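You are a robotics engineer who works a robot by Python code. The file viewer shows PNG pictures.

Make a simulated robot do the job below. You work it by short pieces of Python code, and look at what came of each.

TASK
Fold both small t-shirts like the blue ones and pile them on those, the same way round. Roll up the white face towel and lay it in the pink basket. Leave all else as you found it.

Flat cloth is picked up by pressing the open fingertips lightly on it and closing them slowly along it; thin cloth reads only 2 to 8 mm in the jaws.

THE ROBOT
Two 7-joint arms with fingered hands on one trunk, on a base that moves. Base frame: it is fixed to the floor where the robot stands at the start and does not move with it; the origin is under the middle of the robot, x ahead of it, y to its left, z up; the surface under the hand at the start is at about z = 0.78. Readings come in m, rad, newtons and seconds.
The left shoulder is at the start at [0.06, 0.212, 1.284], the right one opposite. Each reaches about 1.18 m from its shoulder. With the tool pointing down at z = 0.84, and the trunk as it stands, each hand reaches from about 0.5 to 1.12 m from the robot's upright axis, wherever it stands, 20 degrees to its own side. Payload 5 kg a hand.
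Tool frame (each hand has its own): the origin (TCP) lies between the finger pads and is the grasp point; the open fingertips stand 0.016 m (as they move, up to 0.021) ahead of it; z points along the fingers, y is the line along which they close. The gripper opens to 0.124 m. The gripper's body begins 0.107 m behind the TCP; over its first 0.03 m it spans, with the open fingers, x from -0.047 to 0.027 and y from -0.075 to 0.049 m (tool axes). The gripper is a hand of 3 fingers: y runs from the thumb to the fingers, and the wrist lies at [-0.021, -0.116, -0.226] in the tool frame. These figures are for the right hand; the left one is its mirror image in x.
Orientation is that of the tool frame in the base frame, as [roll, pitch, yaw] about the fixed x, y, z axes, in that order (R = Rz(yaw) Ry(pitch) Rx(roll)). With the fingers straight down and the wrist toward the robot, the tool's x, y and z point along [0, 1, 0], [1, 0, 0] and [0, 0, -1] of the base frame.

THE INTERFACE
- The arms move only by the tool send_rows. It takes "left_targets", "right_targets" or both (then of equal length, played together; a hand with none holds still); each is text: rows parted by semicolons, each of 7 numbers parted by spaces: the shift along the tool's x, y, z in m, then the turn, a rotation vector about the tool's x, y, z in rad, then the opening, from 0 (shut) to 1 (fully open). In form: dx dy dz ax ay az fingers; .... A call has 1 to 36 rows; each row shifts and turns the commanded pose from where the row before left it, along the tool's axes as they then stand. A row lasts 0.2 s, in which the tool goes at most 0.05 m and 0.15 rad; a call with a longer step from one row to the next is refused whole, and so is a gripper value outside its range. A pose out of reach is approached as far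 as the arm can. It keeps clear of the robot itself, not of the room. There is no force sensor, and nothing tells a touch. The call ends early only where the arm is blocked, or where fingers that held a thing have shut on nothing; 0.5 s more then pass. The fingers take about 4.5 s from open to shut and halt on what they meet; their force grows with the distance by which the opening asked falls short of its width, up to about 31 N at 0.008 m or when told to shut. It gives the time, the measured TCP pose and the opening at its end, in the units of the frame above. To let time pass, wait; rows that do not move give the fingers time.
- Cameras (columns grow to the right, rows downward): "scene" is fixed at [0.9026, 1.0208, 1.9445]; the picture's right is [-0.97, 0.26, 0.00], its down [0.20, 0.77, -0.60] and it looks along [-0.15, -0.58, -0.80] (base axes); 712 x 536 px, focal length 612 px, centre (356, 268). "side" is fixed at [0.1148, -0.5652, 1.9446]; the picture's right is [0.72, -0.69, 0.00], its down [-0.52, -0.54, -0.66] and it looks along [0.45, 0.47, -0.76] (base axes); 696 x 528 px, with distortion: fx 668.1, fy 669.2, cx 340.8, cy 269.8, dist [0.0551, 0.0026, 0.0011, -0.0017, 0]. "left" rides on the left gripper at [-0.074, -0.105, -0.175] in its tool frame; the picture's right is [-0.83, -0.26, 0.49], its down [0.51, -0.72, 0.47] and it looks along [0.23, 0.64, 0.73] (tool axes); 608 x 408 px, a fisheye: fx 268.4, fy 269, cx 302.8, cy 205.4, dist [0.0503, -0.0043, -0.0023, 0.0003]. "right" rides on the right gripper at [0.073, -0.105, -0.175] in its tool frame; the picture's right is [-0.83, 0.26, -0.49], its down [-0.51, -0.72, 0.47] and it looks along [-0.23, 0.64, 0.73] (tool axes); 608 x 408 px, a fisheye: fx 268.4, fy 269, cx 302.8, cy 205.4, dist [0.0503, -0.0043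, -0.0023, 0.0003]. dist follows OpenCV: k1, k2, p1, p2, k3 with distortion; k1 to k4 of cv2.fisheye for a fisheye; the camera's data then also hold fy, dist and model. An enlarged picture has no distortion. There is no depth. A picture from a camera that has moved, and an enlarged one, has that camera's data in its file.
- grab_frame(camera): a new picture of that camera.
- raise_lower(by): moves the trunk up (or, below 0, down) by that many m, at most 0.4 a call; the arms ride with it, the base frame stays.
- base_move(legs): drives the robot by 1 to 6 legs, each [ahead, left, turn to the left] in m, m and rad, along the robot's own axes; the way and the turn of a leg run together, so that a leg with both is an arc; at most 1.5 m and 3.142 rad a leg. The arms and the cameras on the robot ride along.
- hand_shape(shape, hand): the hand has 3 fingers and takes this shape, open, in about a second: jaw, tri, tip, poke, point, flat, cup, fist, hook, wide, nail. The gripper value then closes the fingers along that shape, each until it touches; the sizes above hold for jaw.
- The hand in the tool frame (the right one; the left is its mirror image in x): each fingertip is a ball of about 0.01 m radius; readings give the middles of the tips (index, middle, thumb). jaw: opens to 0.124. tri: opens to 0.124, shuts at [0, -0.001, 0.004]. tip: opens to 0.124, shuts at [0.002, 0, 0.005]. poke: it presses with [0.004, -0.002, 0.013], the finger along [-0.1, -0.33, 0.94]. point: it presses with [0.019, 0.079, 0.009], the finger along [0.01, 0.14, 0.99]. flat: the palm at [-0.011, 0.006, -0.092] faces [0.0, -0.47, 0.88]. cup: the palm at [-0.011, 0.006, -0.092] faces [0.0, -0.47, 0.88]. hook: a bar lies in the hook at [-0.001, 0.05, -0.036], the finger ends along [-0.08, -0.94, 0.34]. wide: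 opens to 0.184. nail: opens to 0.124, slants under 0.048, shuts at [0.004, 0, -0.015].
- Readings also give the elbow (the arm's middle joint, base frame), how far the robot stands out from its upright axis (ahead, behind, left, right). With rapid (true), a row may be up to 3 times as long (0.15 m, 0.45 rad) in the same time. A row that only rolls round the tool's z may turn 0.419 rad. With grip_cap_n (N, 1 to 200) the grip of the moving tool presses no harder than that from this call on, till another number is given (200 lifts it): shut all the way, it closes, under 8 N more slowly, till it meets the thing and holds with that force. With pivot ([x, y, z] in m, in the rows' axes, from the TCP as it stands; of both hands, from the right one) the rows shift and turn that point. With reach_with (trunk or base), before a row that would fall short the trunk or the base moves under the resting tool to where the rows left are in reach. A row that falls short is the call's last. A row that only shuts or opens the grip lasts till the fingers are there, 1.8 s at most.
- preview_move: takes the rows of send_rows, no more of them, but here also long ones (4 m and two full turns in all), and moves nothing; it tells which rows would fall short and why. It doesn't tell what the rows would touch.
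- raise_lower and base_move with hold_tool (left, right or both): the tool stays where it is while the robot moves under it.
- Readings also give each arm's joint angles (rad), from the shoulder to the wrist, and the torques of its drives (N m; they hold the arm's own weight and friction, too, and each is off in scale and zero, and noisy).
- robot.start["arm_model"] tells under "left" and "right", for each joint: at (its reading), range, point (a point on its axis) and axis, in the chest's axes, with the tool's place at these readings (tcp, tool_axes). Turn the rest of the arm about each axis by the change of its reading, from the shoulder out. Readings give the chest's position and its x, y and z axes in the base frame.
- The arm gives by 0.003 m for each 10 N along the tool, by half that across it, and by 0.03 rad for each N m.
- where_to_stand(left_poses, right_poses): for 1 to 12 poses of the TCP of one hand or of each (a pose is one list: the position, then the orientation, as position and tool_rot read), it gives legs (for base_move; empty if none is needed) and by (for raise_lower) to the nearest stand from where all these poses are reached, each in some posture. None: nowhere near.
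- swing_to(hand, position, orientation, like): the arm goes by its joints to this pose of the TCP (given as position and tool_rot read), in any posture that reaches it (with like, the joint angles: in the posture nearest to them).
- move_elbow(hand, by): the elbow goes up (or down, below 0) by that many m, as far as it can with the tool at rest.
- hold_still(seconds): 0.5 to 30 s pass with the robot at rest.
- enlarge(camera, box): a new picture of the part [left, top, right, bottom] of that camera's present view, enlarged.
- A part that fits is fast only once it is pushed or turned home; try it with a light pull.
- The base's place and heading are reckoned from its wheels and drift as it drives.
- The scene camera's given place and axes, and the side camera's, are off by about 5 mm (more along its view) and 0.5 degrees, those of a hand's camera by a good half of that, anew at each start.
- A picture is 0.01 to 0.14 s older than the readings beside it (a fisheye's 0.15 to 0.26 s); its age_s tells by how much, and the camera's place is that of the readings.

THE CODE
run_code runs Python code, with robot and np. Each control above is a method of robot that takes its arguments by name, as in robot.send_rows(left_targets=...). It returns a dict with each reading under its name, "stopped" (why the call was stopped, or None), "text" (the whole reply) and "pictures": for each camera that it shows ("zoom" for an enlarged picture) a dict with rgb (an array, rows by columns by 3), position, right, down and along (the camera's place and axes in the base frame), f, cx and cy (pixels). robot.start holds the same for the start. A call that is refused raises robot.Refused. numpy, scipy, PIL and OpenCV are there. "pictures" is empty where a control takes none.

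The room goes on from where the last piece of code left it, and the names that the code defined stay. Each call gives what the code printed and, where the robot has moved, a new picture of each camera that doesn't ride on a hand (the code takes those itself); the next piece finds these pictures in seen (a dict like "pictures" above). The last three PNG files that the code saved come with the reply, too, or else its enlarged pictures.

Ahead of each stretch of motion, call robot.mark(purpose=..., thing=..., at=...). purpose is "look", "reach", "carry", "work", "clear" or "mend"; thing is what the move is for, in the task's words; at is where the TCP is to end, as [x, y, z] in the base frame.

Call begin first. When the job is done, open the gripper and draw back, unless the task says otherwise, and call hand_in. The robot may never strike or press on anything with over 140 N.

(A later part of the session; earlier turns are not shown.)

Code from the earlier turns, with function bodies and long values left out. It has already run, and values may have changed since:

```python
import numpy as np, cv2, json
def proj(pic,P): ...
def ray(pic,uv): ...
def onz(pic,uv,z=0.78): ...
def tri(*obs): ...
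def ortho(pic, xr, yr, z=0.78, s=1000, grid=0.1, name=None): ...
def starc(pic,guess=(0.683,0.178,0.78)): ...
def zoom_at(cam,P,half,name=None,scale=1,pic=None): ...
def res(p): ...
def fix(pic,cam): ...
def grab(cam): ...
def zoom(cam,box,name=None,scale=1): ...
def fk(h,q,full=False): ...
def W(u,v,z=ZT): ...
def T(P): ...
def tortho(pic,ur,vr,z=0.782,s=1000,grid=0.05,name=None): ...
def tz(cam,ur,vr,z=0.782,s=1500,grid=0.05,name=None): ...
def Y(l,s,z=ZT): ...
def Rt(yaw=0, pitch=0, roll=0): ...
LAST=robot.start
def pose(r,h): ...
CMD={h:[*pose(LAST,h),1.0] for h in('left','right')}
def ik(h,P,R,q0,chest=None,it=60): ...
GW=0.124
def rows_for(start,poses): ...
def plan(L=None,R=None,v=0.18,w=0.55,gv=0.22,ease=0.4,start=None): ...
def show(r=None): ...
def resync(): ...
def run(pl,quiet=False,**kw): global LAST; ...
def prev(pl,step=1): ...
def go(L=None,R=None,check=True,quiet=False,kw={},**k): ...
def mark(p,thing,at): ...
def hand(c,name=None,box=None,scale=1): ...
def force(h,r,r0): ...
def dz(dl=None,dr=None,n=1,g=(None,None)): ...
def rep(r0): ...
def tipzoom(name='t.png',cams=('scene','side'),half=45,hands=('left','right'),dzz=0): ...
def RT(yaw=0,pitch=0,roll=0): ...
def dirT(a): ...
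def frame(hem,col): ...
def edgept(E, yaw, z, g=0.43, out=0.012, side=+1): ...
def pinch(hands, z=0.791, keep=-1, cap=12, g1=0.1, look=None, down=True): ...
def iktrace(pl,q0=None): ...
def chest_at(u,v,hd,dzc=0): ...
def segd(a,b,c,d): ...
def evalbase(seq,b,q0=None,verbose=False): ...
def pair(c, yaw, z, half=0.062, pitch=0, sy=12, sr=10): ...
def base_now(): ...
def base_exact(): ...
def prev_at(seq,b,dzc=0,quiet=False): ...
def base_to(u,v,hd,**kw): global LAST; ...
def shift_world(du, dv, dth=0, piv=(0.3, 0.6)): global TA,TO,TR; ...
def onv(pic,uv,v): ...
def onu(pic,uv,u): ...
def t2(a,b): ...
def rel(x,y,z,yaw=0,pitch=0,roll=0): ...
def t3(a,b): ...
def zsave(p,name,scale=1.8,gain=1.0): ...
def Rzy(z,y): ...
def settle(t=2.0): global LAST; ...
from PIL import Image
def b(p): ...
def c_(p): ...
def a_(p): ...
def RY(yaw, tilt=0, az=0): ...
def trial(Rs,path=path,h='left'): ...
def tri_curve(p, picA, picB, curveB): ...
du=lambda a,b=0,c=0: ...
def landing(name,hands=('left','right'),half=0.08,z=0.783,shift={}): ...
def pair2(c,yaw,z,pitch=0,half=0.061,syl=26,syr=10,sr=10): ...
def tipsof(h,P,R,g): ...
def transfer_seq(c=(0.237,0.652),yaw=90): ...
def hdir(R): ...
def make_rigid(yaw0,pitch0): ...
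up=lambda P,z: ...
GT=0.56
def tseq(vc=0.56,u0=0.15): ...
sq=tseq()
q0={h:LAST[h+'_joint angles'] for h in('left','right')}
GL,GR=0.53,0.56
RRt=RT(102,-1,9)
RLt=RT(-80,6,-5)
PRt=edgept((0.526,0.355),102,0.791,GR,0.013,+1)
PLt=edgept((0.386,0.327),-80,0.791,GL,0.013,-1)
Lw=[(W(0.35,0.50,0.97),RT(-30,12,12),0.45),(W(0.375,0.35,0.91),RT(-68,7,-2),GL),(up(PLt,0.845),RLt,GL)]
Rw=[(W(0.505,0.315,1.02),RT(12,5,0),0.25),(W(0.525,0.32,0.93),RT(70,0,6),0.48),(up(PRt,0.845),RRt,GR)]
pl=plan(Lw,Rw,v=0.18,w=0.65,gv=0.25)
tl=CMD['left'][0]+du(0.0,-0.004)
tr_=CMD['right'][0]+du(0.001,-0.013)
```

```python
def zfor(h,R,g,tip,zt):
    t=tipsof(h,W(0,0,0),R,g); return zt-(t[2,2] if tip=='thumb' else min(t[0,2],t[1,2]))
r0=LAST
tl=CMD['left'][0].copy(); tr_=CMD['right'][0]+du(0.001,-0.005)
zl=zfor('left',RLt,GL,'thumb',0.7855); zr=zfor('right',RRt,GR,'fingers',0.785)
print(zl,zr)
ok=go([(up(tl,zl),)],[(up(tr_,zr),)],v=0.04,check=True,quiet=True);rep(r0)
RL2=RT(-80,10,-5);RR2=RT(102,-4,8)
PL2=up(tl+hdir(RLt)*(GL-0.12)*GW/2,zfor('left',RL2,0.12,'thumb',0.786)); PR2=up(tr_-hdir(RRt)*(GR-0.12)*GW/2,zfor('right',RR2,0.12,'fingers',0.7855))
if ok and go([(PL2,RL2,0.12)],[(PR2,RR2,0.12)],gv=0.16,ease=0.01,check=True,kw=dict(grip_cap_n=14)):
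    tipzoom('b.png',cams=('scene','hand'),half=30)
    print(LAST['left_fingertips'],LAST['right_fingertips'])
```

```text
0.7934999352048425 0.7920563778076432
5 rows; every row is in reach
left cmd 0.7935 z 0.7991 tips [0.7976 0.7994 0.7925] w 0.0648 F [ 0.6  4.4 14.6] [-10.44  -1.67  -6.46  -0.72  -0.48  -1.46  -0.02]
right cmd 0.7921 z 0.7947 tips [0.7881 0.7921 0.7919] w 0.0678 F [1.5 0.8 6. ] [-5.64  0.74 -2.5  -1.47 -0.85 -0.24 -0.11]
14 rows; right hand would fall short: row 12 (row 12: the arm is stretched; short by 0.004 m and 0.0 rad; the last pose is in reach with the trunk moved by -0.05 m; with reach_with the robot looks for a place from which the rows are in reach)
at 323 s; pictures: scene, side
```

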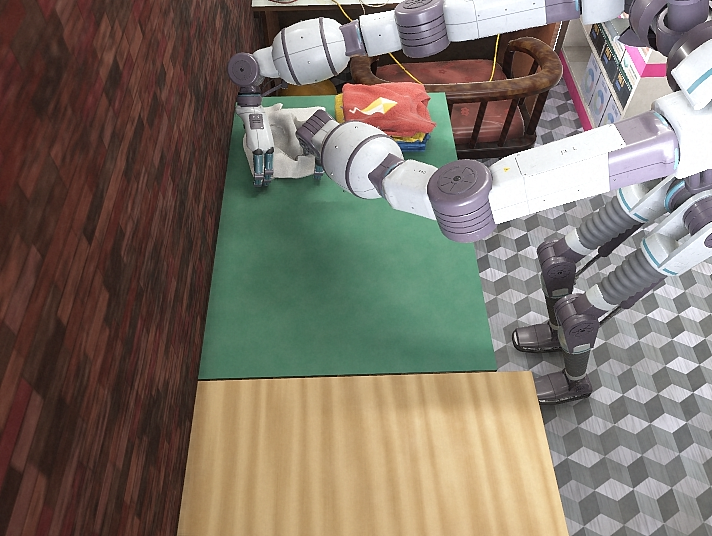

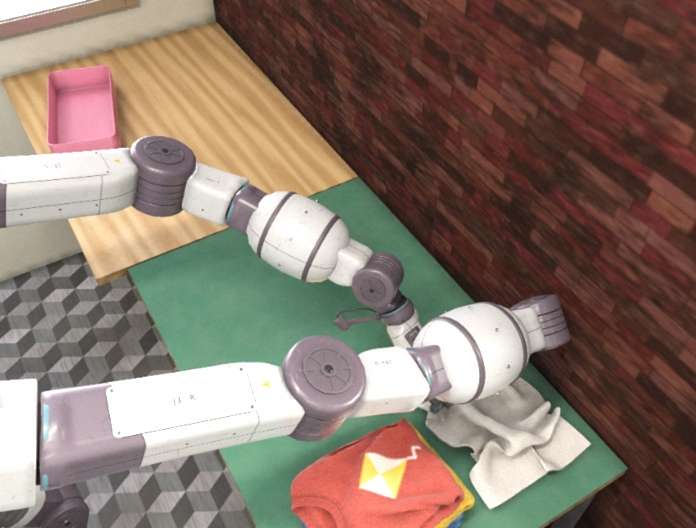

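```python
RL1=RT(-80,10.5,-5);RL2=RT(-80,17,-5);RR2=RT(96,-4,10)
z1=zfor('left',RL1,GL,'thumb',0.7865);z2=zfor('left',RL2,0.12,'thumb',0.787)
print(z1,z2,tipsof('left',up(tl,z1),RL1,GL).round(4))
ok=go(L=[(up(tl,z1),RL1)],w=0.3,ease=0.1,check=False,quiet=True);rep(r0)
PL2=up(tl+hdir(RLt)*(GL-0.12)*GW/2,z2); PR2=up(tr_-hdir(RRt)*(GR-0.12)*GW/2+du(-0.002),zfor('right',RR2,0.12,'fingers',0.7855))
print(tipsof('left',PL2,RL2,0.12).round(4),tipsof('right',PR2,RR2,0.12).round(4))
if ok and go([(PL2,RL2,0.12)],[(PR2,RR2,0.12)],gv=0.16,ease=0.01,check=True,kw=dict(grip_cap_n=14)):
    tipzoom('b.png',cams=('scene','hand'),half=30)
    print(LAST['left_fingertips'],LAST['right_fingertips'])
```

```text
0.7978300290255972 0.7955794784295019 [[0.3909 0.2492 0.8001]
 [0.4143 0.2537 0.8022]
 [0.3842 0.335  0.7865]]
left cmd 0.7978 z 0.8027 tips [0.8044 0.8058 0.7911] w 0.0667 F [1.7 2.6 9.5] [-8.07 -1.16 -3.82  0.01 -0.11 -0.95  0.12]
right cmd 0.7921 z 0.7947 tips [0.7881 0.792  0.7909] w 0.0686 F [-0.4  0.6  6.6] [-4.91 -0.27 -3.35 -1.76 -0.98  0.03 -0.22]
[[0.391  0.2486 0.7954]
 [0.4144 0.2534 0.7974]
 [0.3931 0.2845 0.787 ]] [[0.529  0.2959 0.7855]
 [0.5525 0.2986 0.7897]
 [0.5408 0.2613 0.7909]]
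14 rows; every row is in reach
left T [0.3958 0.2701 0.7968] err [0.6 1.4 1.2] rot 0.005 w 0.0173 tipz [0.7975 0.8007 0.7924] q [1.52, 0.13, -1.5, 1.07, 1.8, -0.55, -0.89]
right T [0.5386 0.2801 0.7945] err [0.5 0.7 1.4] rot 0.006 w 0.0178 tipz [0.7888 0.7923 0.7934] q [1.64, 0.42, -1.43, 0.5, 2.04, -1.2, -1.81]
t 327.4 stopped None
[[-0.0082, 0.0135, 0.0027], [0.0153, 0.0172, 0.0025], [-0.002, -0.011, 0.0011]] [[0.0082, 0.0165, 0.0032], [-0.0161, 0.0179, 0.0038], [0.0015, -0.0091, 0.0015]]
at 328 s; pictures: scene, side, b.png
```

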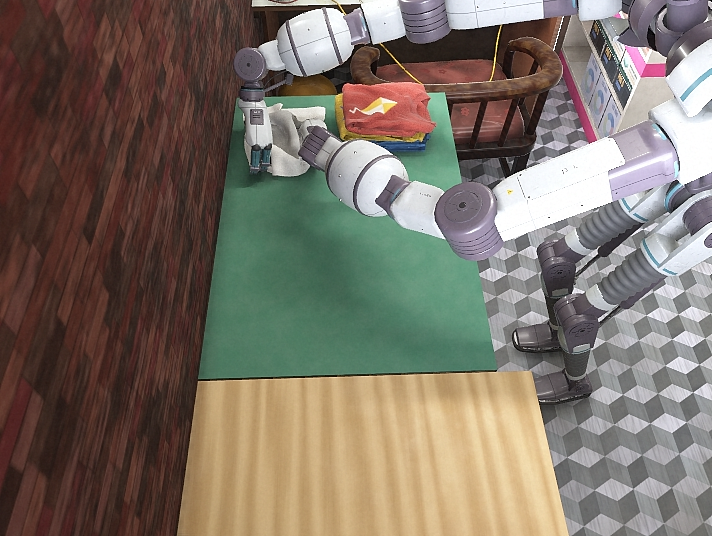

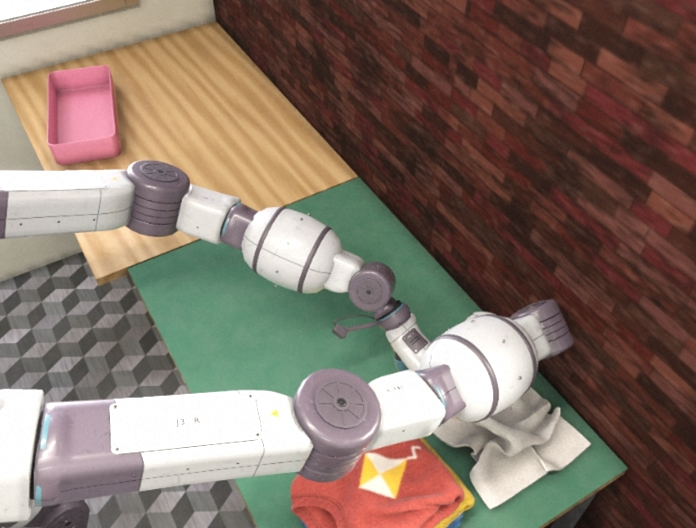

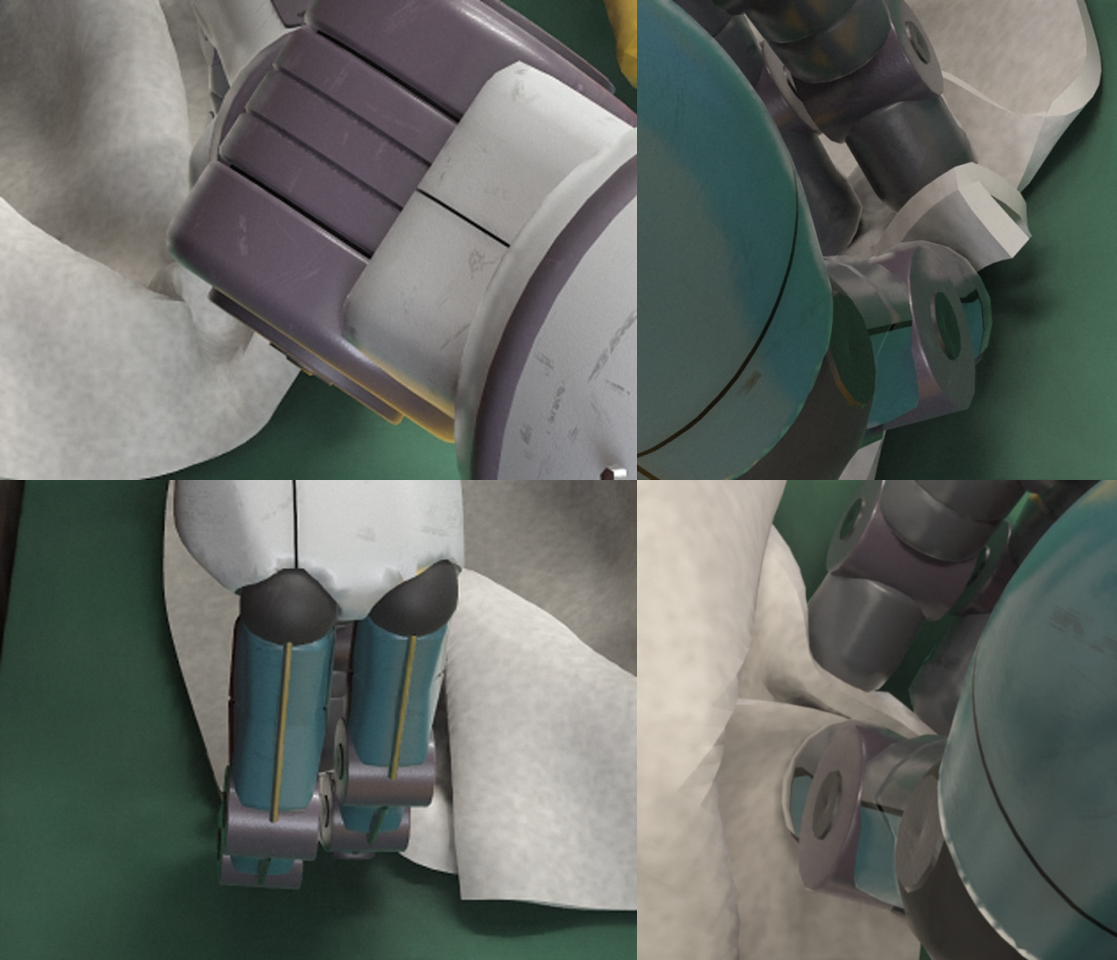

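```python
run({h:[(CMD[h][0],CMD[h][1],0.0)]*2 for h in('left','right')},grip_cap_n=14)
print(LAST['left_fingertips'],LAST['right_fingertips'])
for h,nm in(('left','a.png'),('right','b.png')):
    z=zoom_at(h,pose(LAST,h)[0],50,pic=grab(h)); zsave(z,nm,1.6,1.7)
```

```text
left T [0.3958 0.2699 0.7973] err [0.5 1.2 1.7] rot 0.005 w 0.0138 tipz [0.7973 0.8005 0.7918] q [1.52, 0.13, -1.5, 1.07, 1.8, -0.55, -0.89]
right T [0.5388 0.2805 0.795 ] err [0.8 1.1 1.9] rot 0.007 w 0.0111 tipz [0.789  0.7923 0.7928] q [1.64, 0.41, -1.43, 0.5, 2.04, -1.2, -1.81]
t 328.5 stopped None
[[-0.0087, 0.0143, 0.0036], [0.0159, 0.0153, 0.0027], [-0.0009, -0.0116, 0.0021]] [[0.0087, 0.0155, 0.0035], [-0.0142, 0.0153, 0.0042], [0.0012, -0.0097, 0.0027]]
at 328 s; pictures: scene, side, a.png, b.png
```

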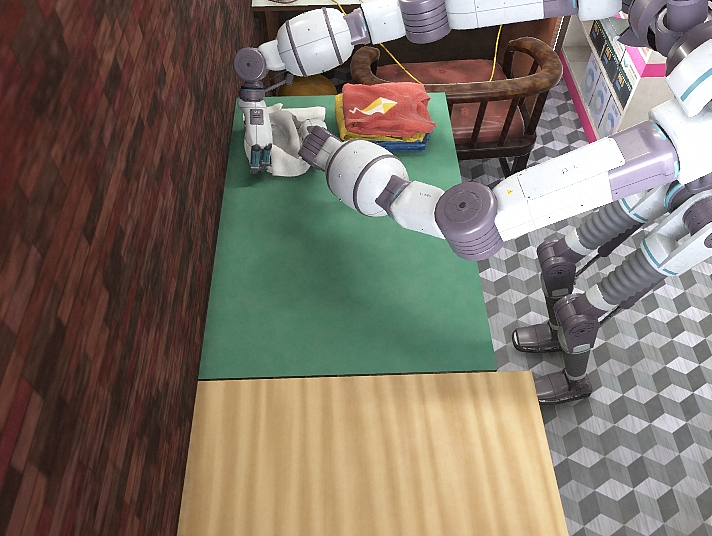

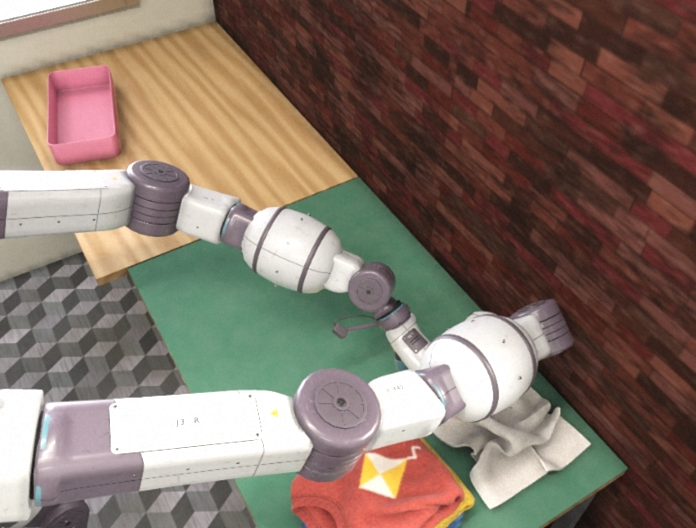

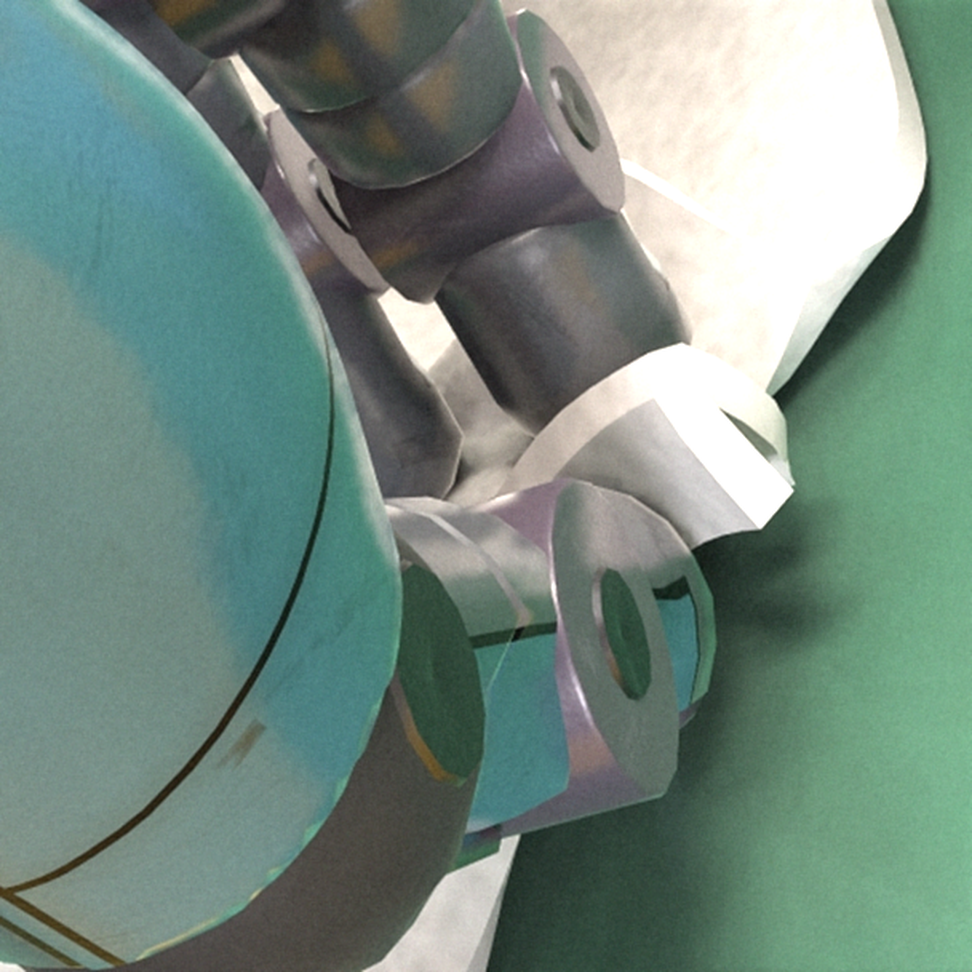

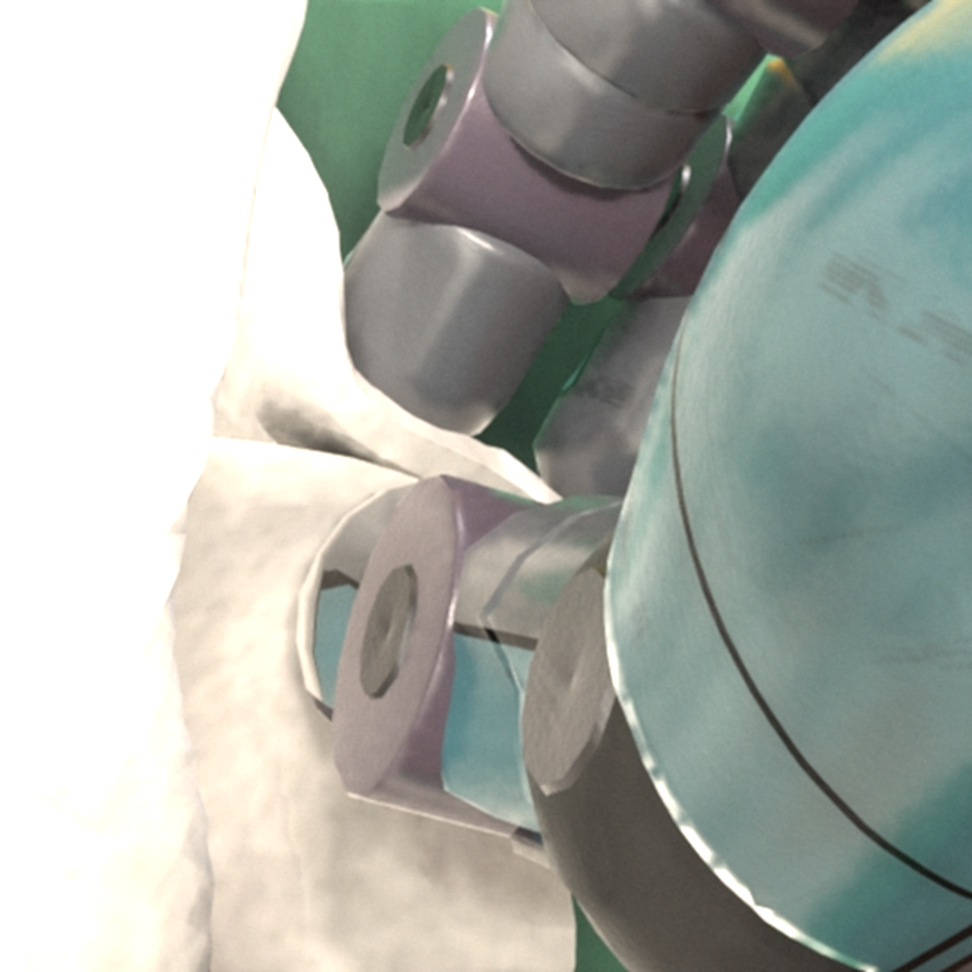

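```python
def two(c,ang,d,z):
    e=np.array([np.cos(np.radians(ang)),np.sin(np.radians(ang))]);c=np.array(c)
    return W(*(c+e*d/2),z),W(*(c-e*d/2),z)   # left, right
A=[two((0.463,0.285),184,0.146,0.87),two((0.452,0.33),168,0.16,0.98),two((0.445,0.43),135,0.18,1.09),two((0.46,0.52),105,0.195,1.145),two((0.48,0.56),90,0.20,1.15)]
RLs=[RT(-82,14,-5),RY(-98,14,-45),RY(-128,22,-15),RY(-153,30,0),RY(-165,35,0)]
RRs=[RT(95,-2,10),RT(78,3,9),RT(48,12,6),RT(18,20,2),RT(5,24,0)]
pl=plan([(a[0],r) for a,r in zip(A,RLs)],[(a[1],r) for a,r in zip(A,RRs)],v=[0.07,0.11,0.13,0.13,0.1],w=0.5); iktrace(pl)
if prev(pl):
    mark('carry','white face towel',A[-1][1])
    if run(pl): settle(0.8)
    zc=zoom('scene',[190,60,390,280]); zsave(zc,'a.png',1.6,1.0)
    zs=zoom('side',[270,90,510,360]); zsave(zs,'b.png',1.6,0.95)
    hand('right','c.png')
```

```text
left [ 2.08  0.44 -1.51  1.16  1.76 -1.62 -2.24] maxerr 0.0001 elbow [0.54 0.48 1.34] wrist [0.84 0.16 1.4 ]
right [ 2.04  0.7  -1.63  1.8   0.62 -1.11  1.32] maxerr 0.0001 elbow [ 0.33 -0.37  1.31] wrist [ 0.63 -0.04  1.31]
30 rows; every row is in reach
left T [0.481  0.6597 1.1487] err [ 0.9 -0.5 -1.3] rot 0.005 w 0.0095 tipz [1.1364 1.1435 1.1509] q [2.08, 0.45, -1.51, 1.17, 1.76, -1.62, -2.24]
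right T [0.4821 0.4596 1.1494] err [ 2.  -0.9 -0.6] rot 0.006 w 0.003 tipz [1.1491 1.1499 1.143 ] q [2.03, 0.7, -1.6, 1.79, 0.62, -1.12, 1.3]
t 334.9 stopped None
at 336 s; pictures: scene, side, a.png, b.png, c.png
```

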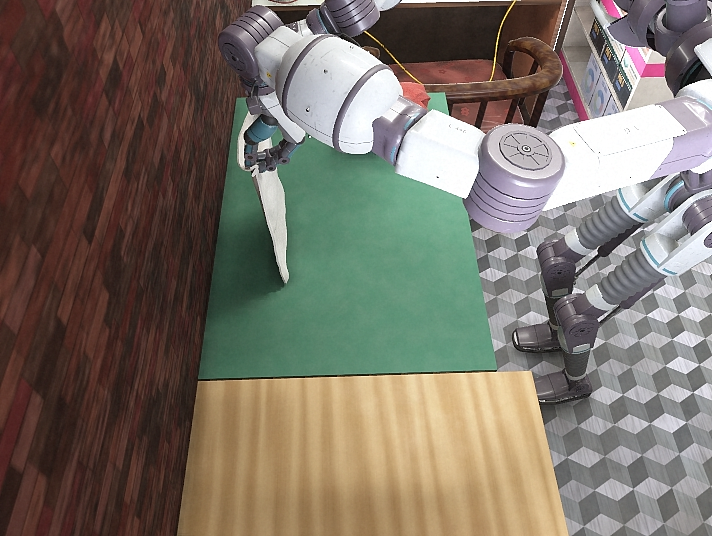

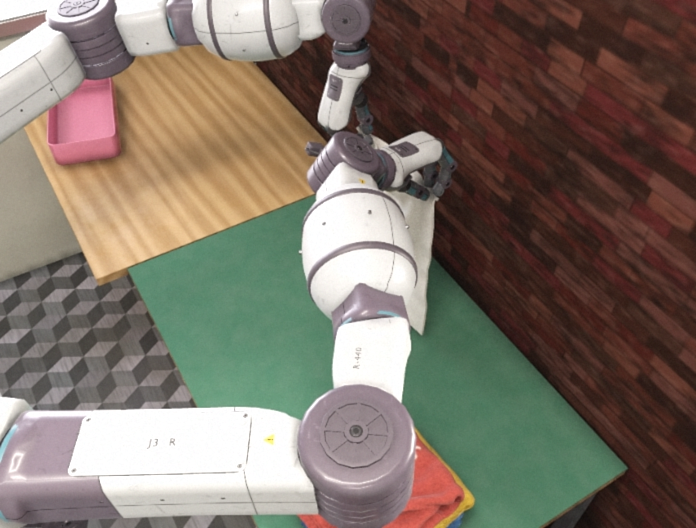

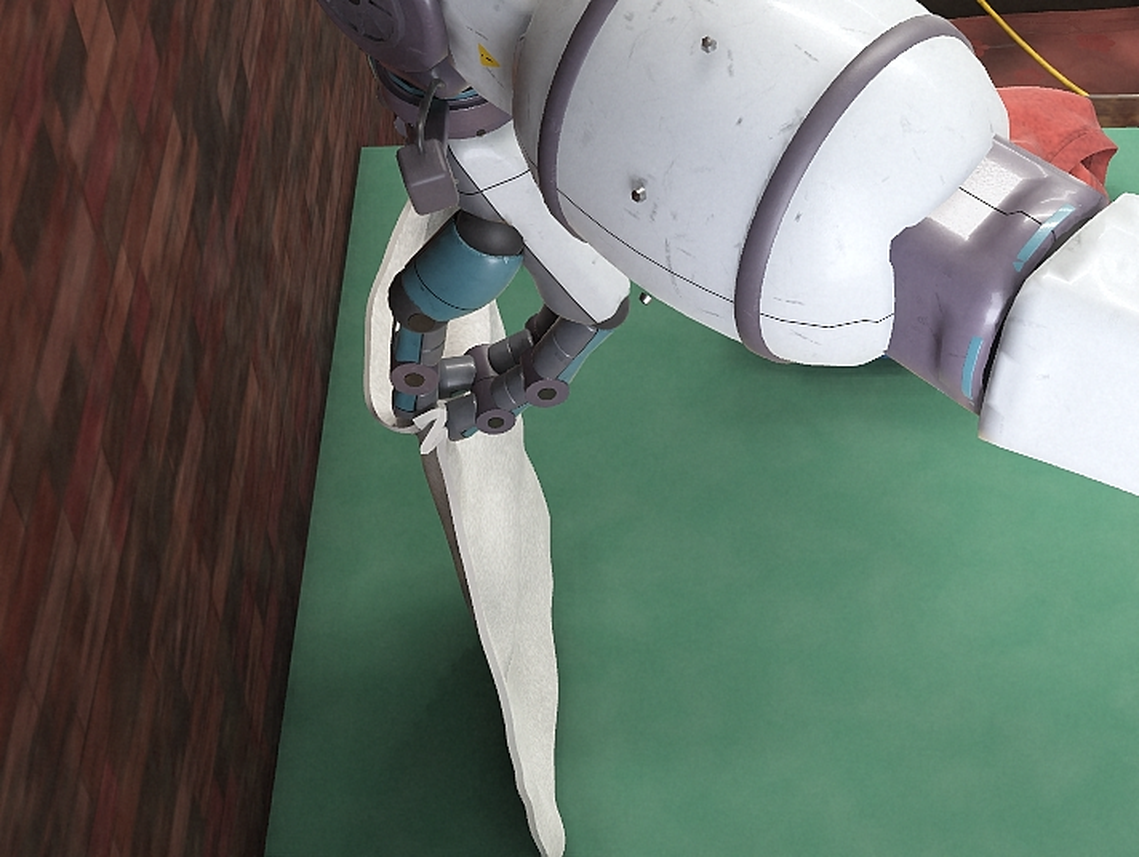

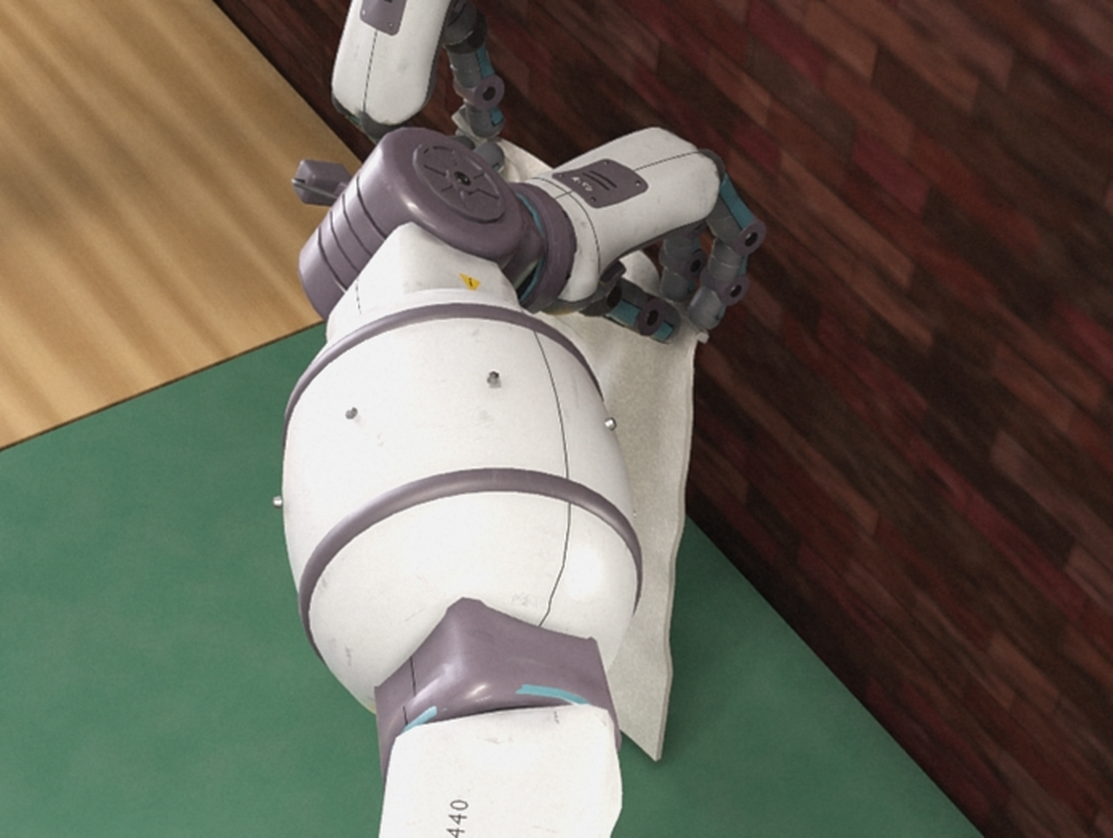

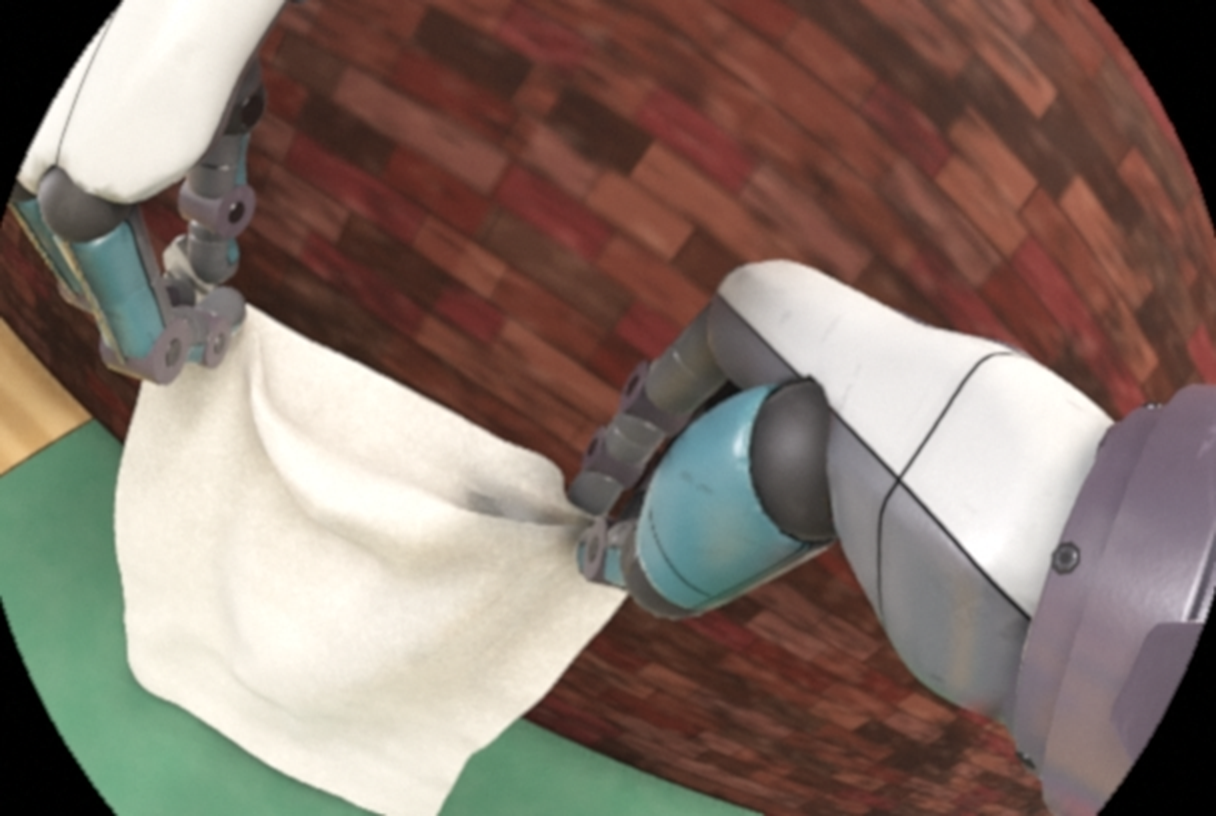

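```python
pS=grab('scene');pR=grab('right');pL=grab('left')
zc2=zoom('scene',[255,240,315,300]); zsave(zc2,'a.png',1.2,1.0)
Image.fromarray(pL['rgb']).resize((1216,816),Image.LANCZOS).save('b.png')
print('R bottom',tri((zs,np.array((660,757))/1.6),(pR,np.array((437,818))/2)),T(tri((zs,np.array((660,757))/1.6),(pR,np.array((437,818))/2))[0]))
print('L bottom',T(tri((pS,(285,285)),(pR,np.array((135,680))/2))[0]))
for u in (0.46,0.48): print(onu(zs,np.array((660,757))/1.6,u).round(3))
```

```text
R bottom (array([ 0.79460866, -0.10483051,  0.81819825]), [np.float64(0.002576237398273404), np.float64(0.002576237398273683)]) [0.46331934 0.39933243 0.81819825]
L bottom [0.45474871 0.67221438 0.75374017]
[0.46  0.399 0.819]
[0.48  0.421 0.779]
at 336 s; pictures: a.png, b.png
```

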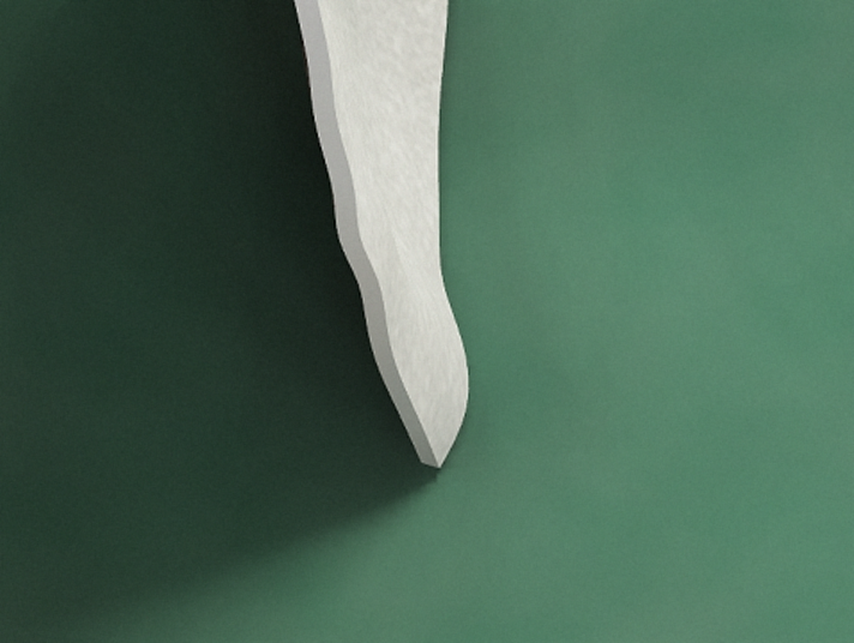

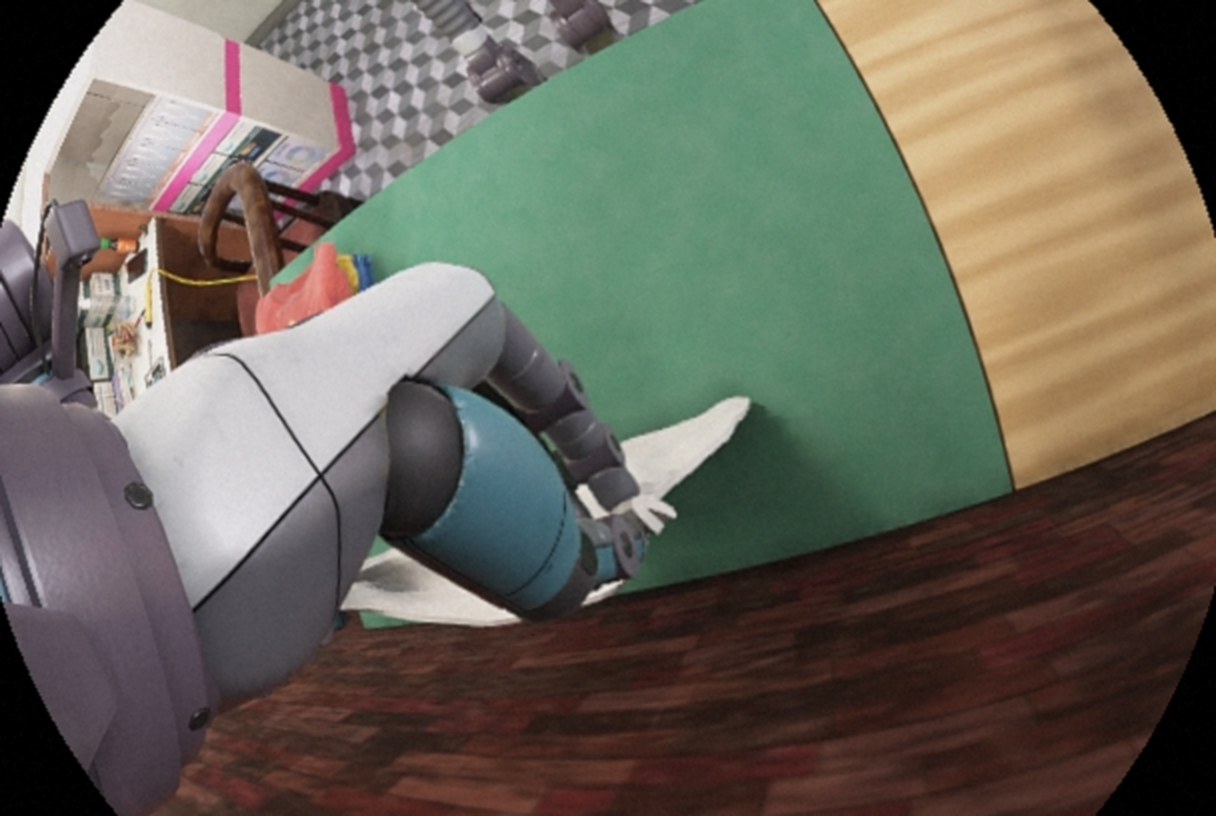

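```python
pts=[(0.52,1.16,0.215),(0.55,1.152,0.222),(0.54,1.133,0.225),(0.48,1.118,0.225),(0.415,1.068,0.225),(0.335,0.988,0.225),(0.255,0.90,0.225),(0.20,0.838,0.225),(0.183,0.816,0.225)]
tl_=[38,40,40,38,35,30,24,18,14]; pr__=[26,28,28,27,25,21,16,12,10]
A=[two((u,0.56),90,d,z) for u,z,d in pts]
pl=plan([(a[0],RY(-165,t,0)) for a,t in zip(A,tl_)],[(a[1],RT(5,p)) for a,p in zip(A,pr__)],v=[0.07,0.05,0.05,0.09,0.12,0.13,0.13,0.11,0.07],w=0.5); iktrace(pl)
if prev(pl):
    mark('work','white face towel',A[-1][1])
    run(pl)
    pa=tz('scene',(0.08,0.62),(0.34,0.78),0.783,1900,name='a.png')
    hand('right','c.png')
    zc=zoom('scene',[350,190,450,300]); zsave(zc,'b.png',1.6,1.0)
```

```text
left [ 1.7   0.74 -1.7   1.78  1.72 -1.39 -1.95] maxerr 0.0002 elbow [0.49 0.62 1.18] wrist [0.64 0.22 1.06]
right [ 1.57  0.81 -1.84  2.24  0.16 -1.35  1.7 ] maxerr 0.0002 elbow [ 0.26 -0.4   1.14] wrist [0.38 0.01 1.02]
32 rows; every row is in reach
left T [0.1835 0.6716 0.8153] err [ 0.3 -1.  -0.7] rot 0.005 w 0.0084 tipz [0.8062 0.8114 0.8152] q [1.7, 0.74, -1.7, 1.78, 1.72, -1.38, -1.95]
right T [0.1837 0.448  0.8163] err [0.8 0.4 0.3] rot 0.005 w 0.0008 tipz [0.8128 0.814  0.8121] q [1.57, 0.82, -1.84, 2.24, 0.16, -1.35, 1.7]
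t 343.3 stopped None
at 343 s; pictures: scene, side, a.png, c.png, b.png
```

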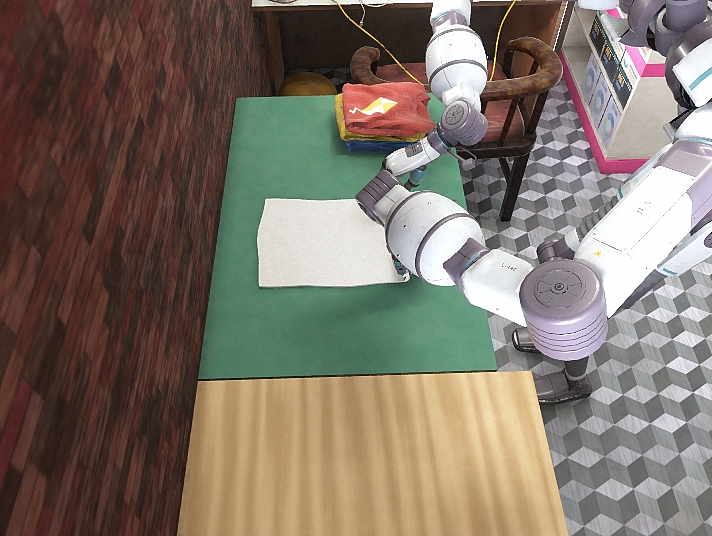

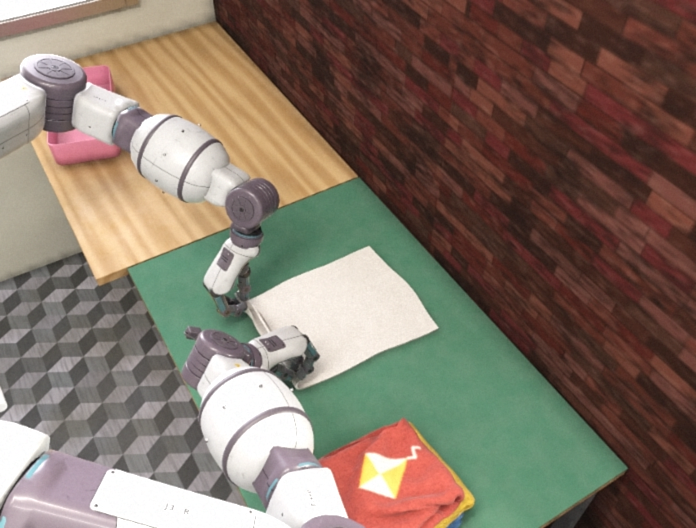

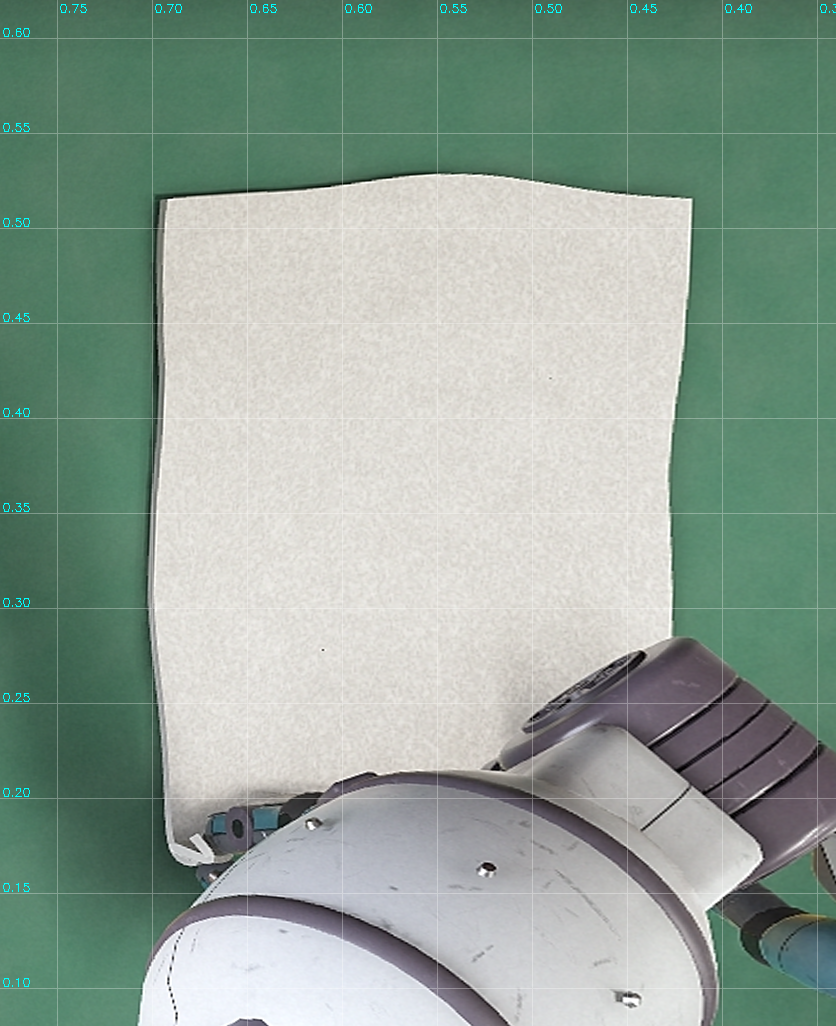

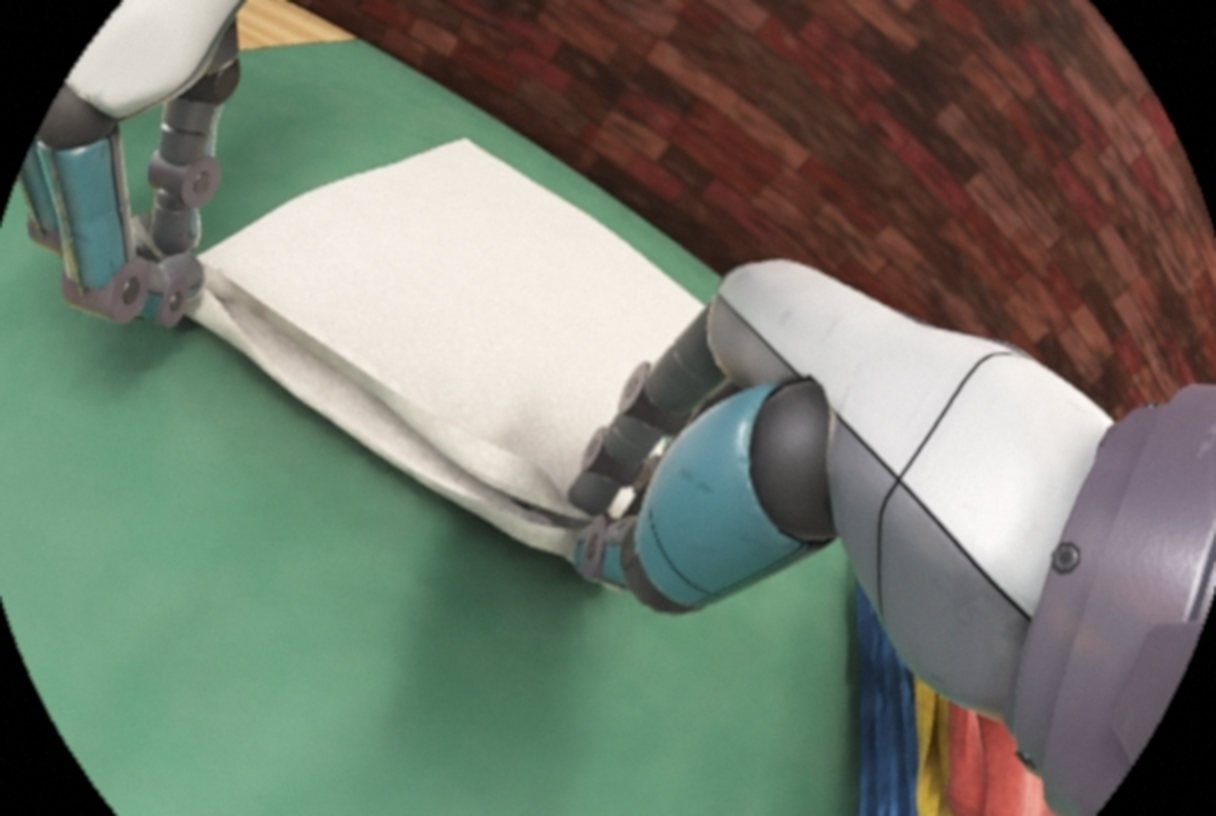

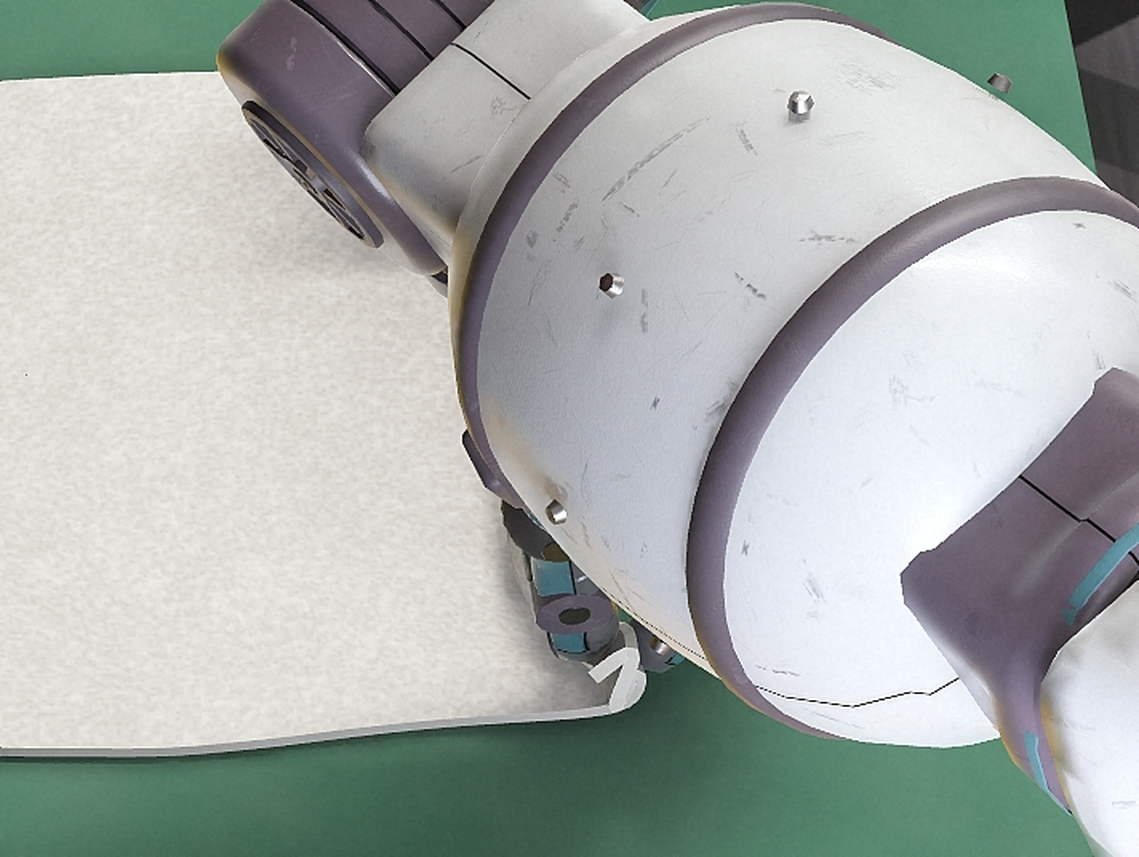

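```python
z=zoom_at('right',W(0.185,0.55,0.80),105,pic=grab('right')); zsave(z,'a.png',1.9,0.95)
hand('left','b.png')
z=zoom_at('scene',W(0.185,0.69,0.80),16,pic=grab('scene')); zsave(z,'c.png',1.3,1.0)
```

```text
at 343 s; pictures: a.png, b.png, c.png
```

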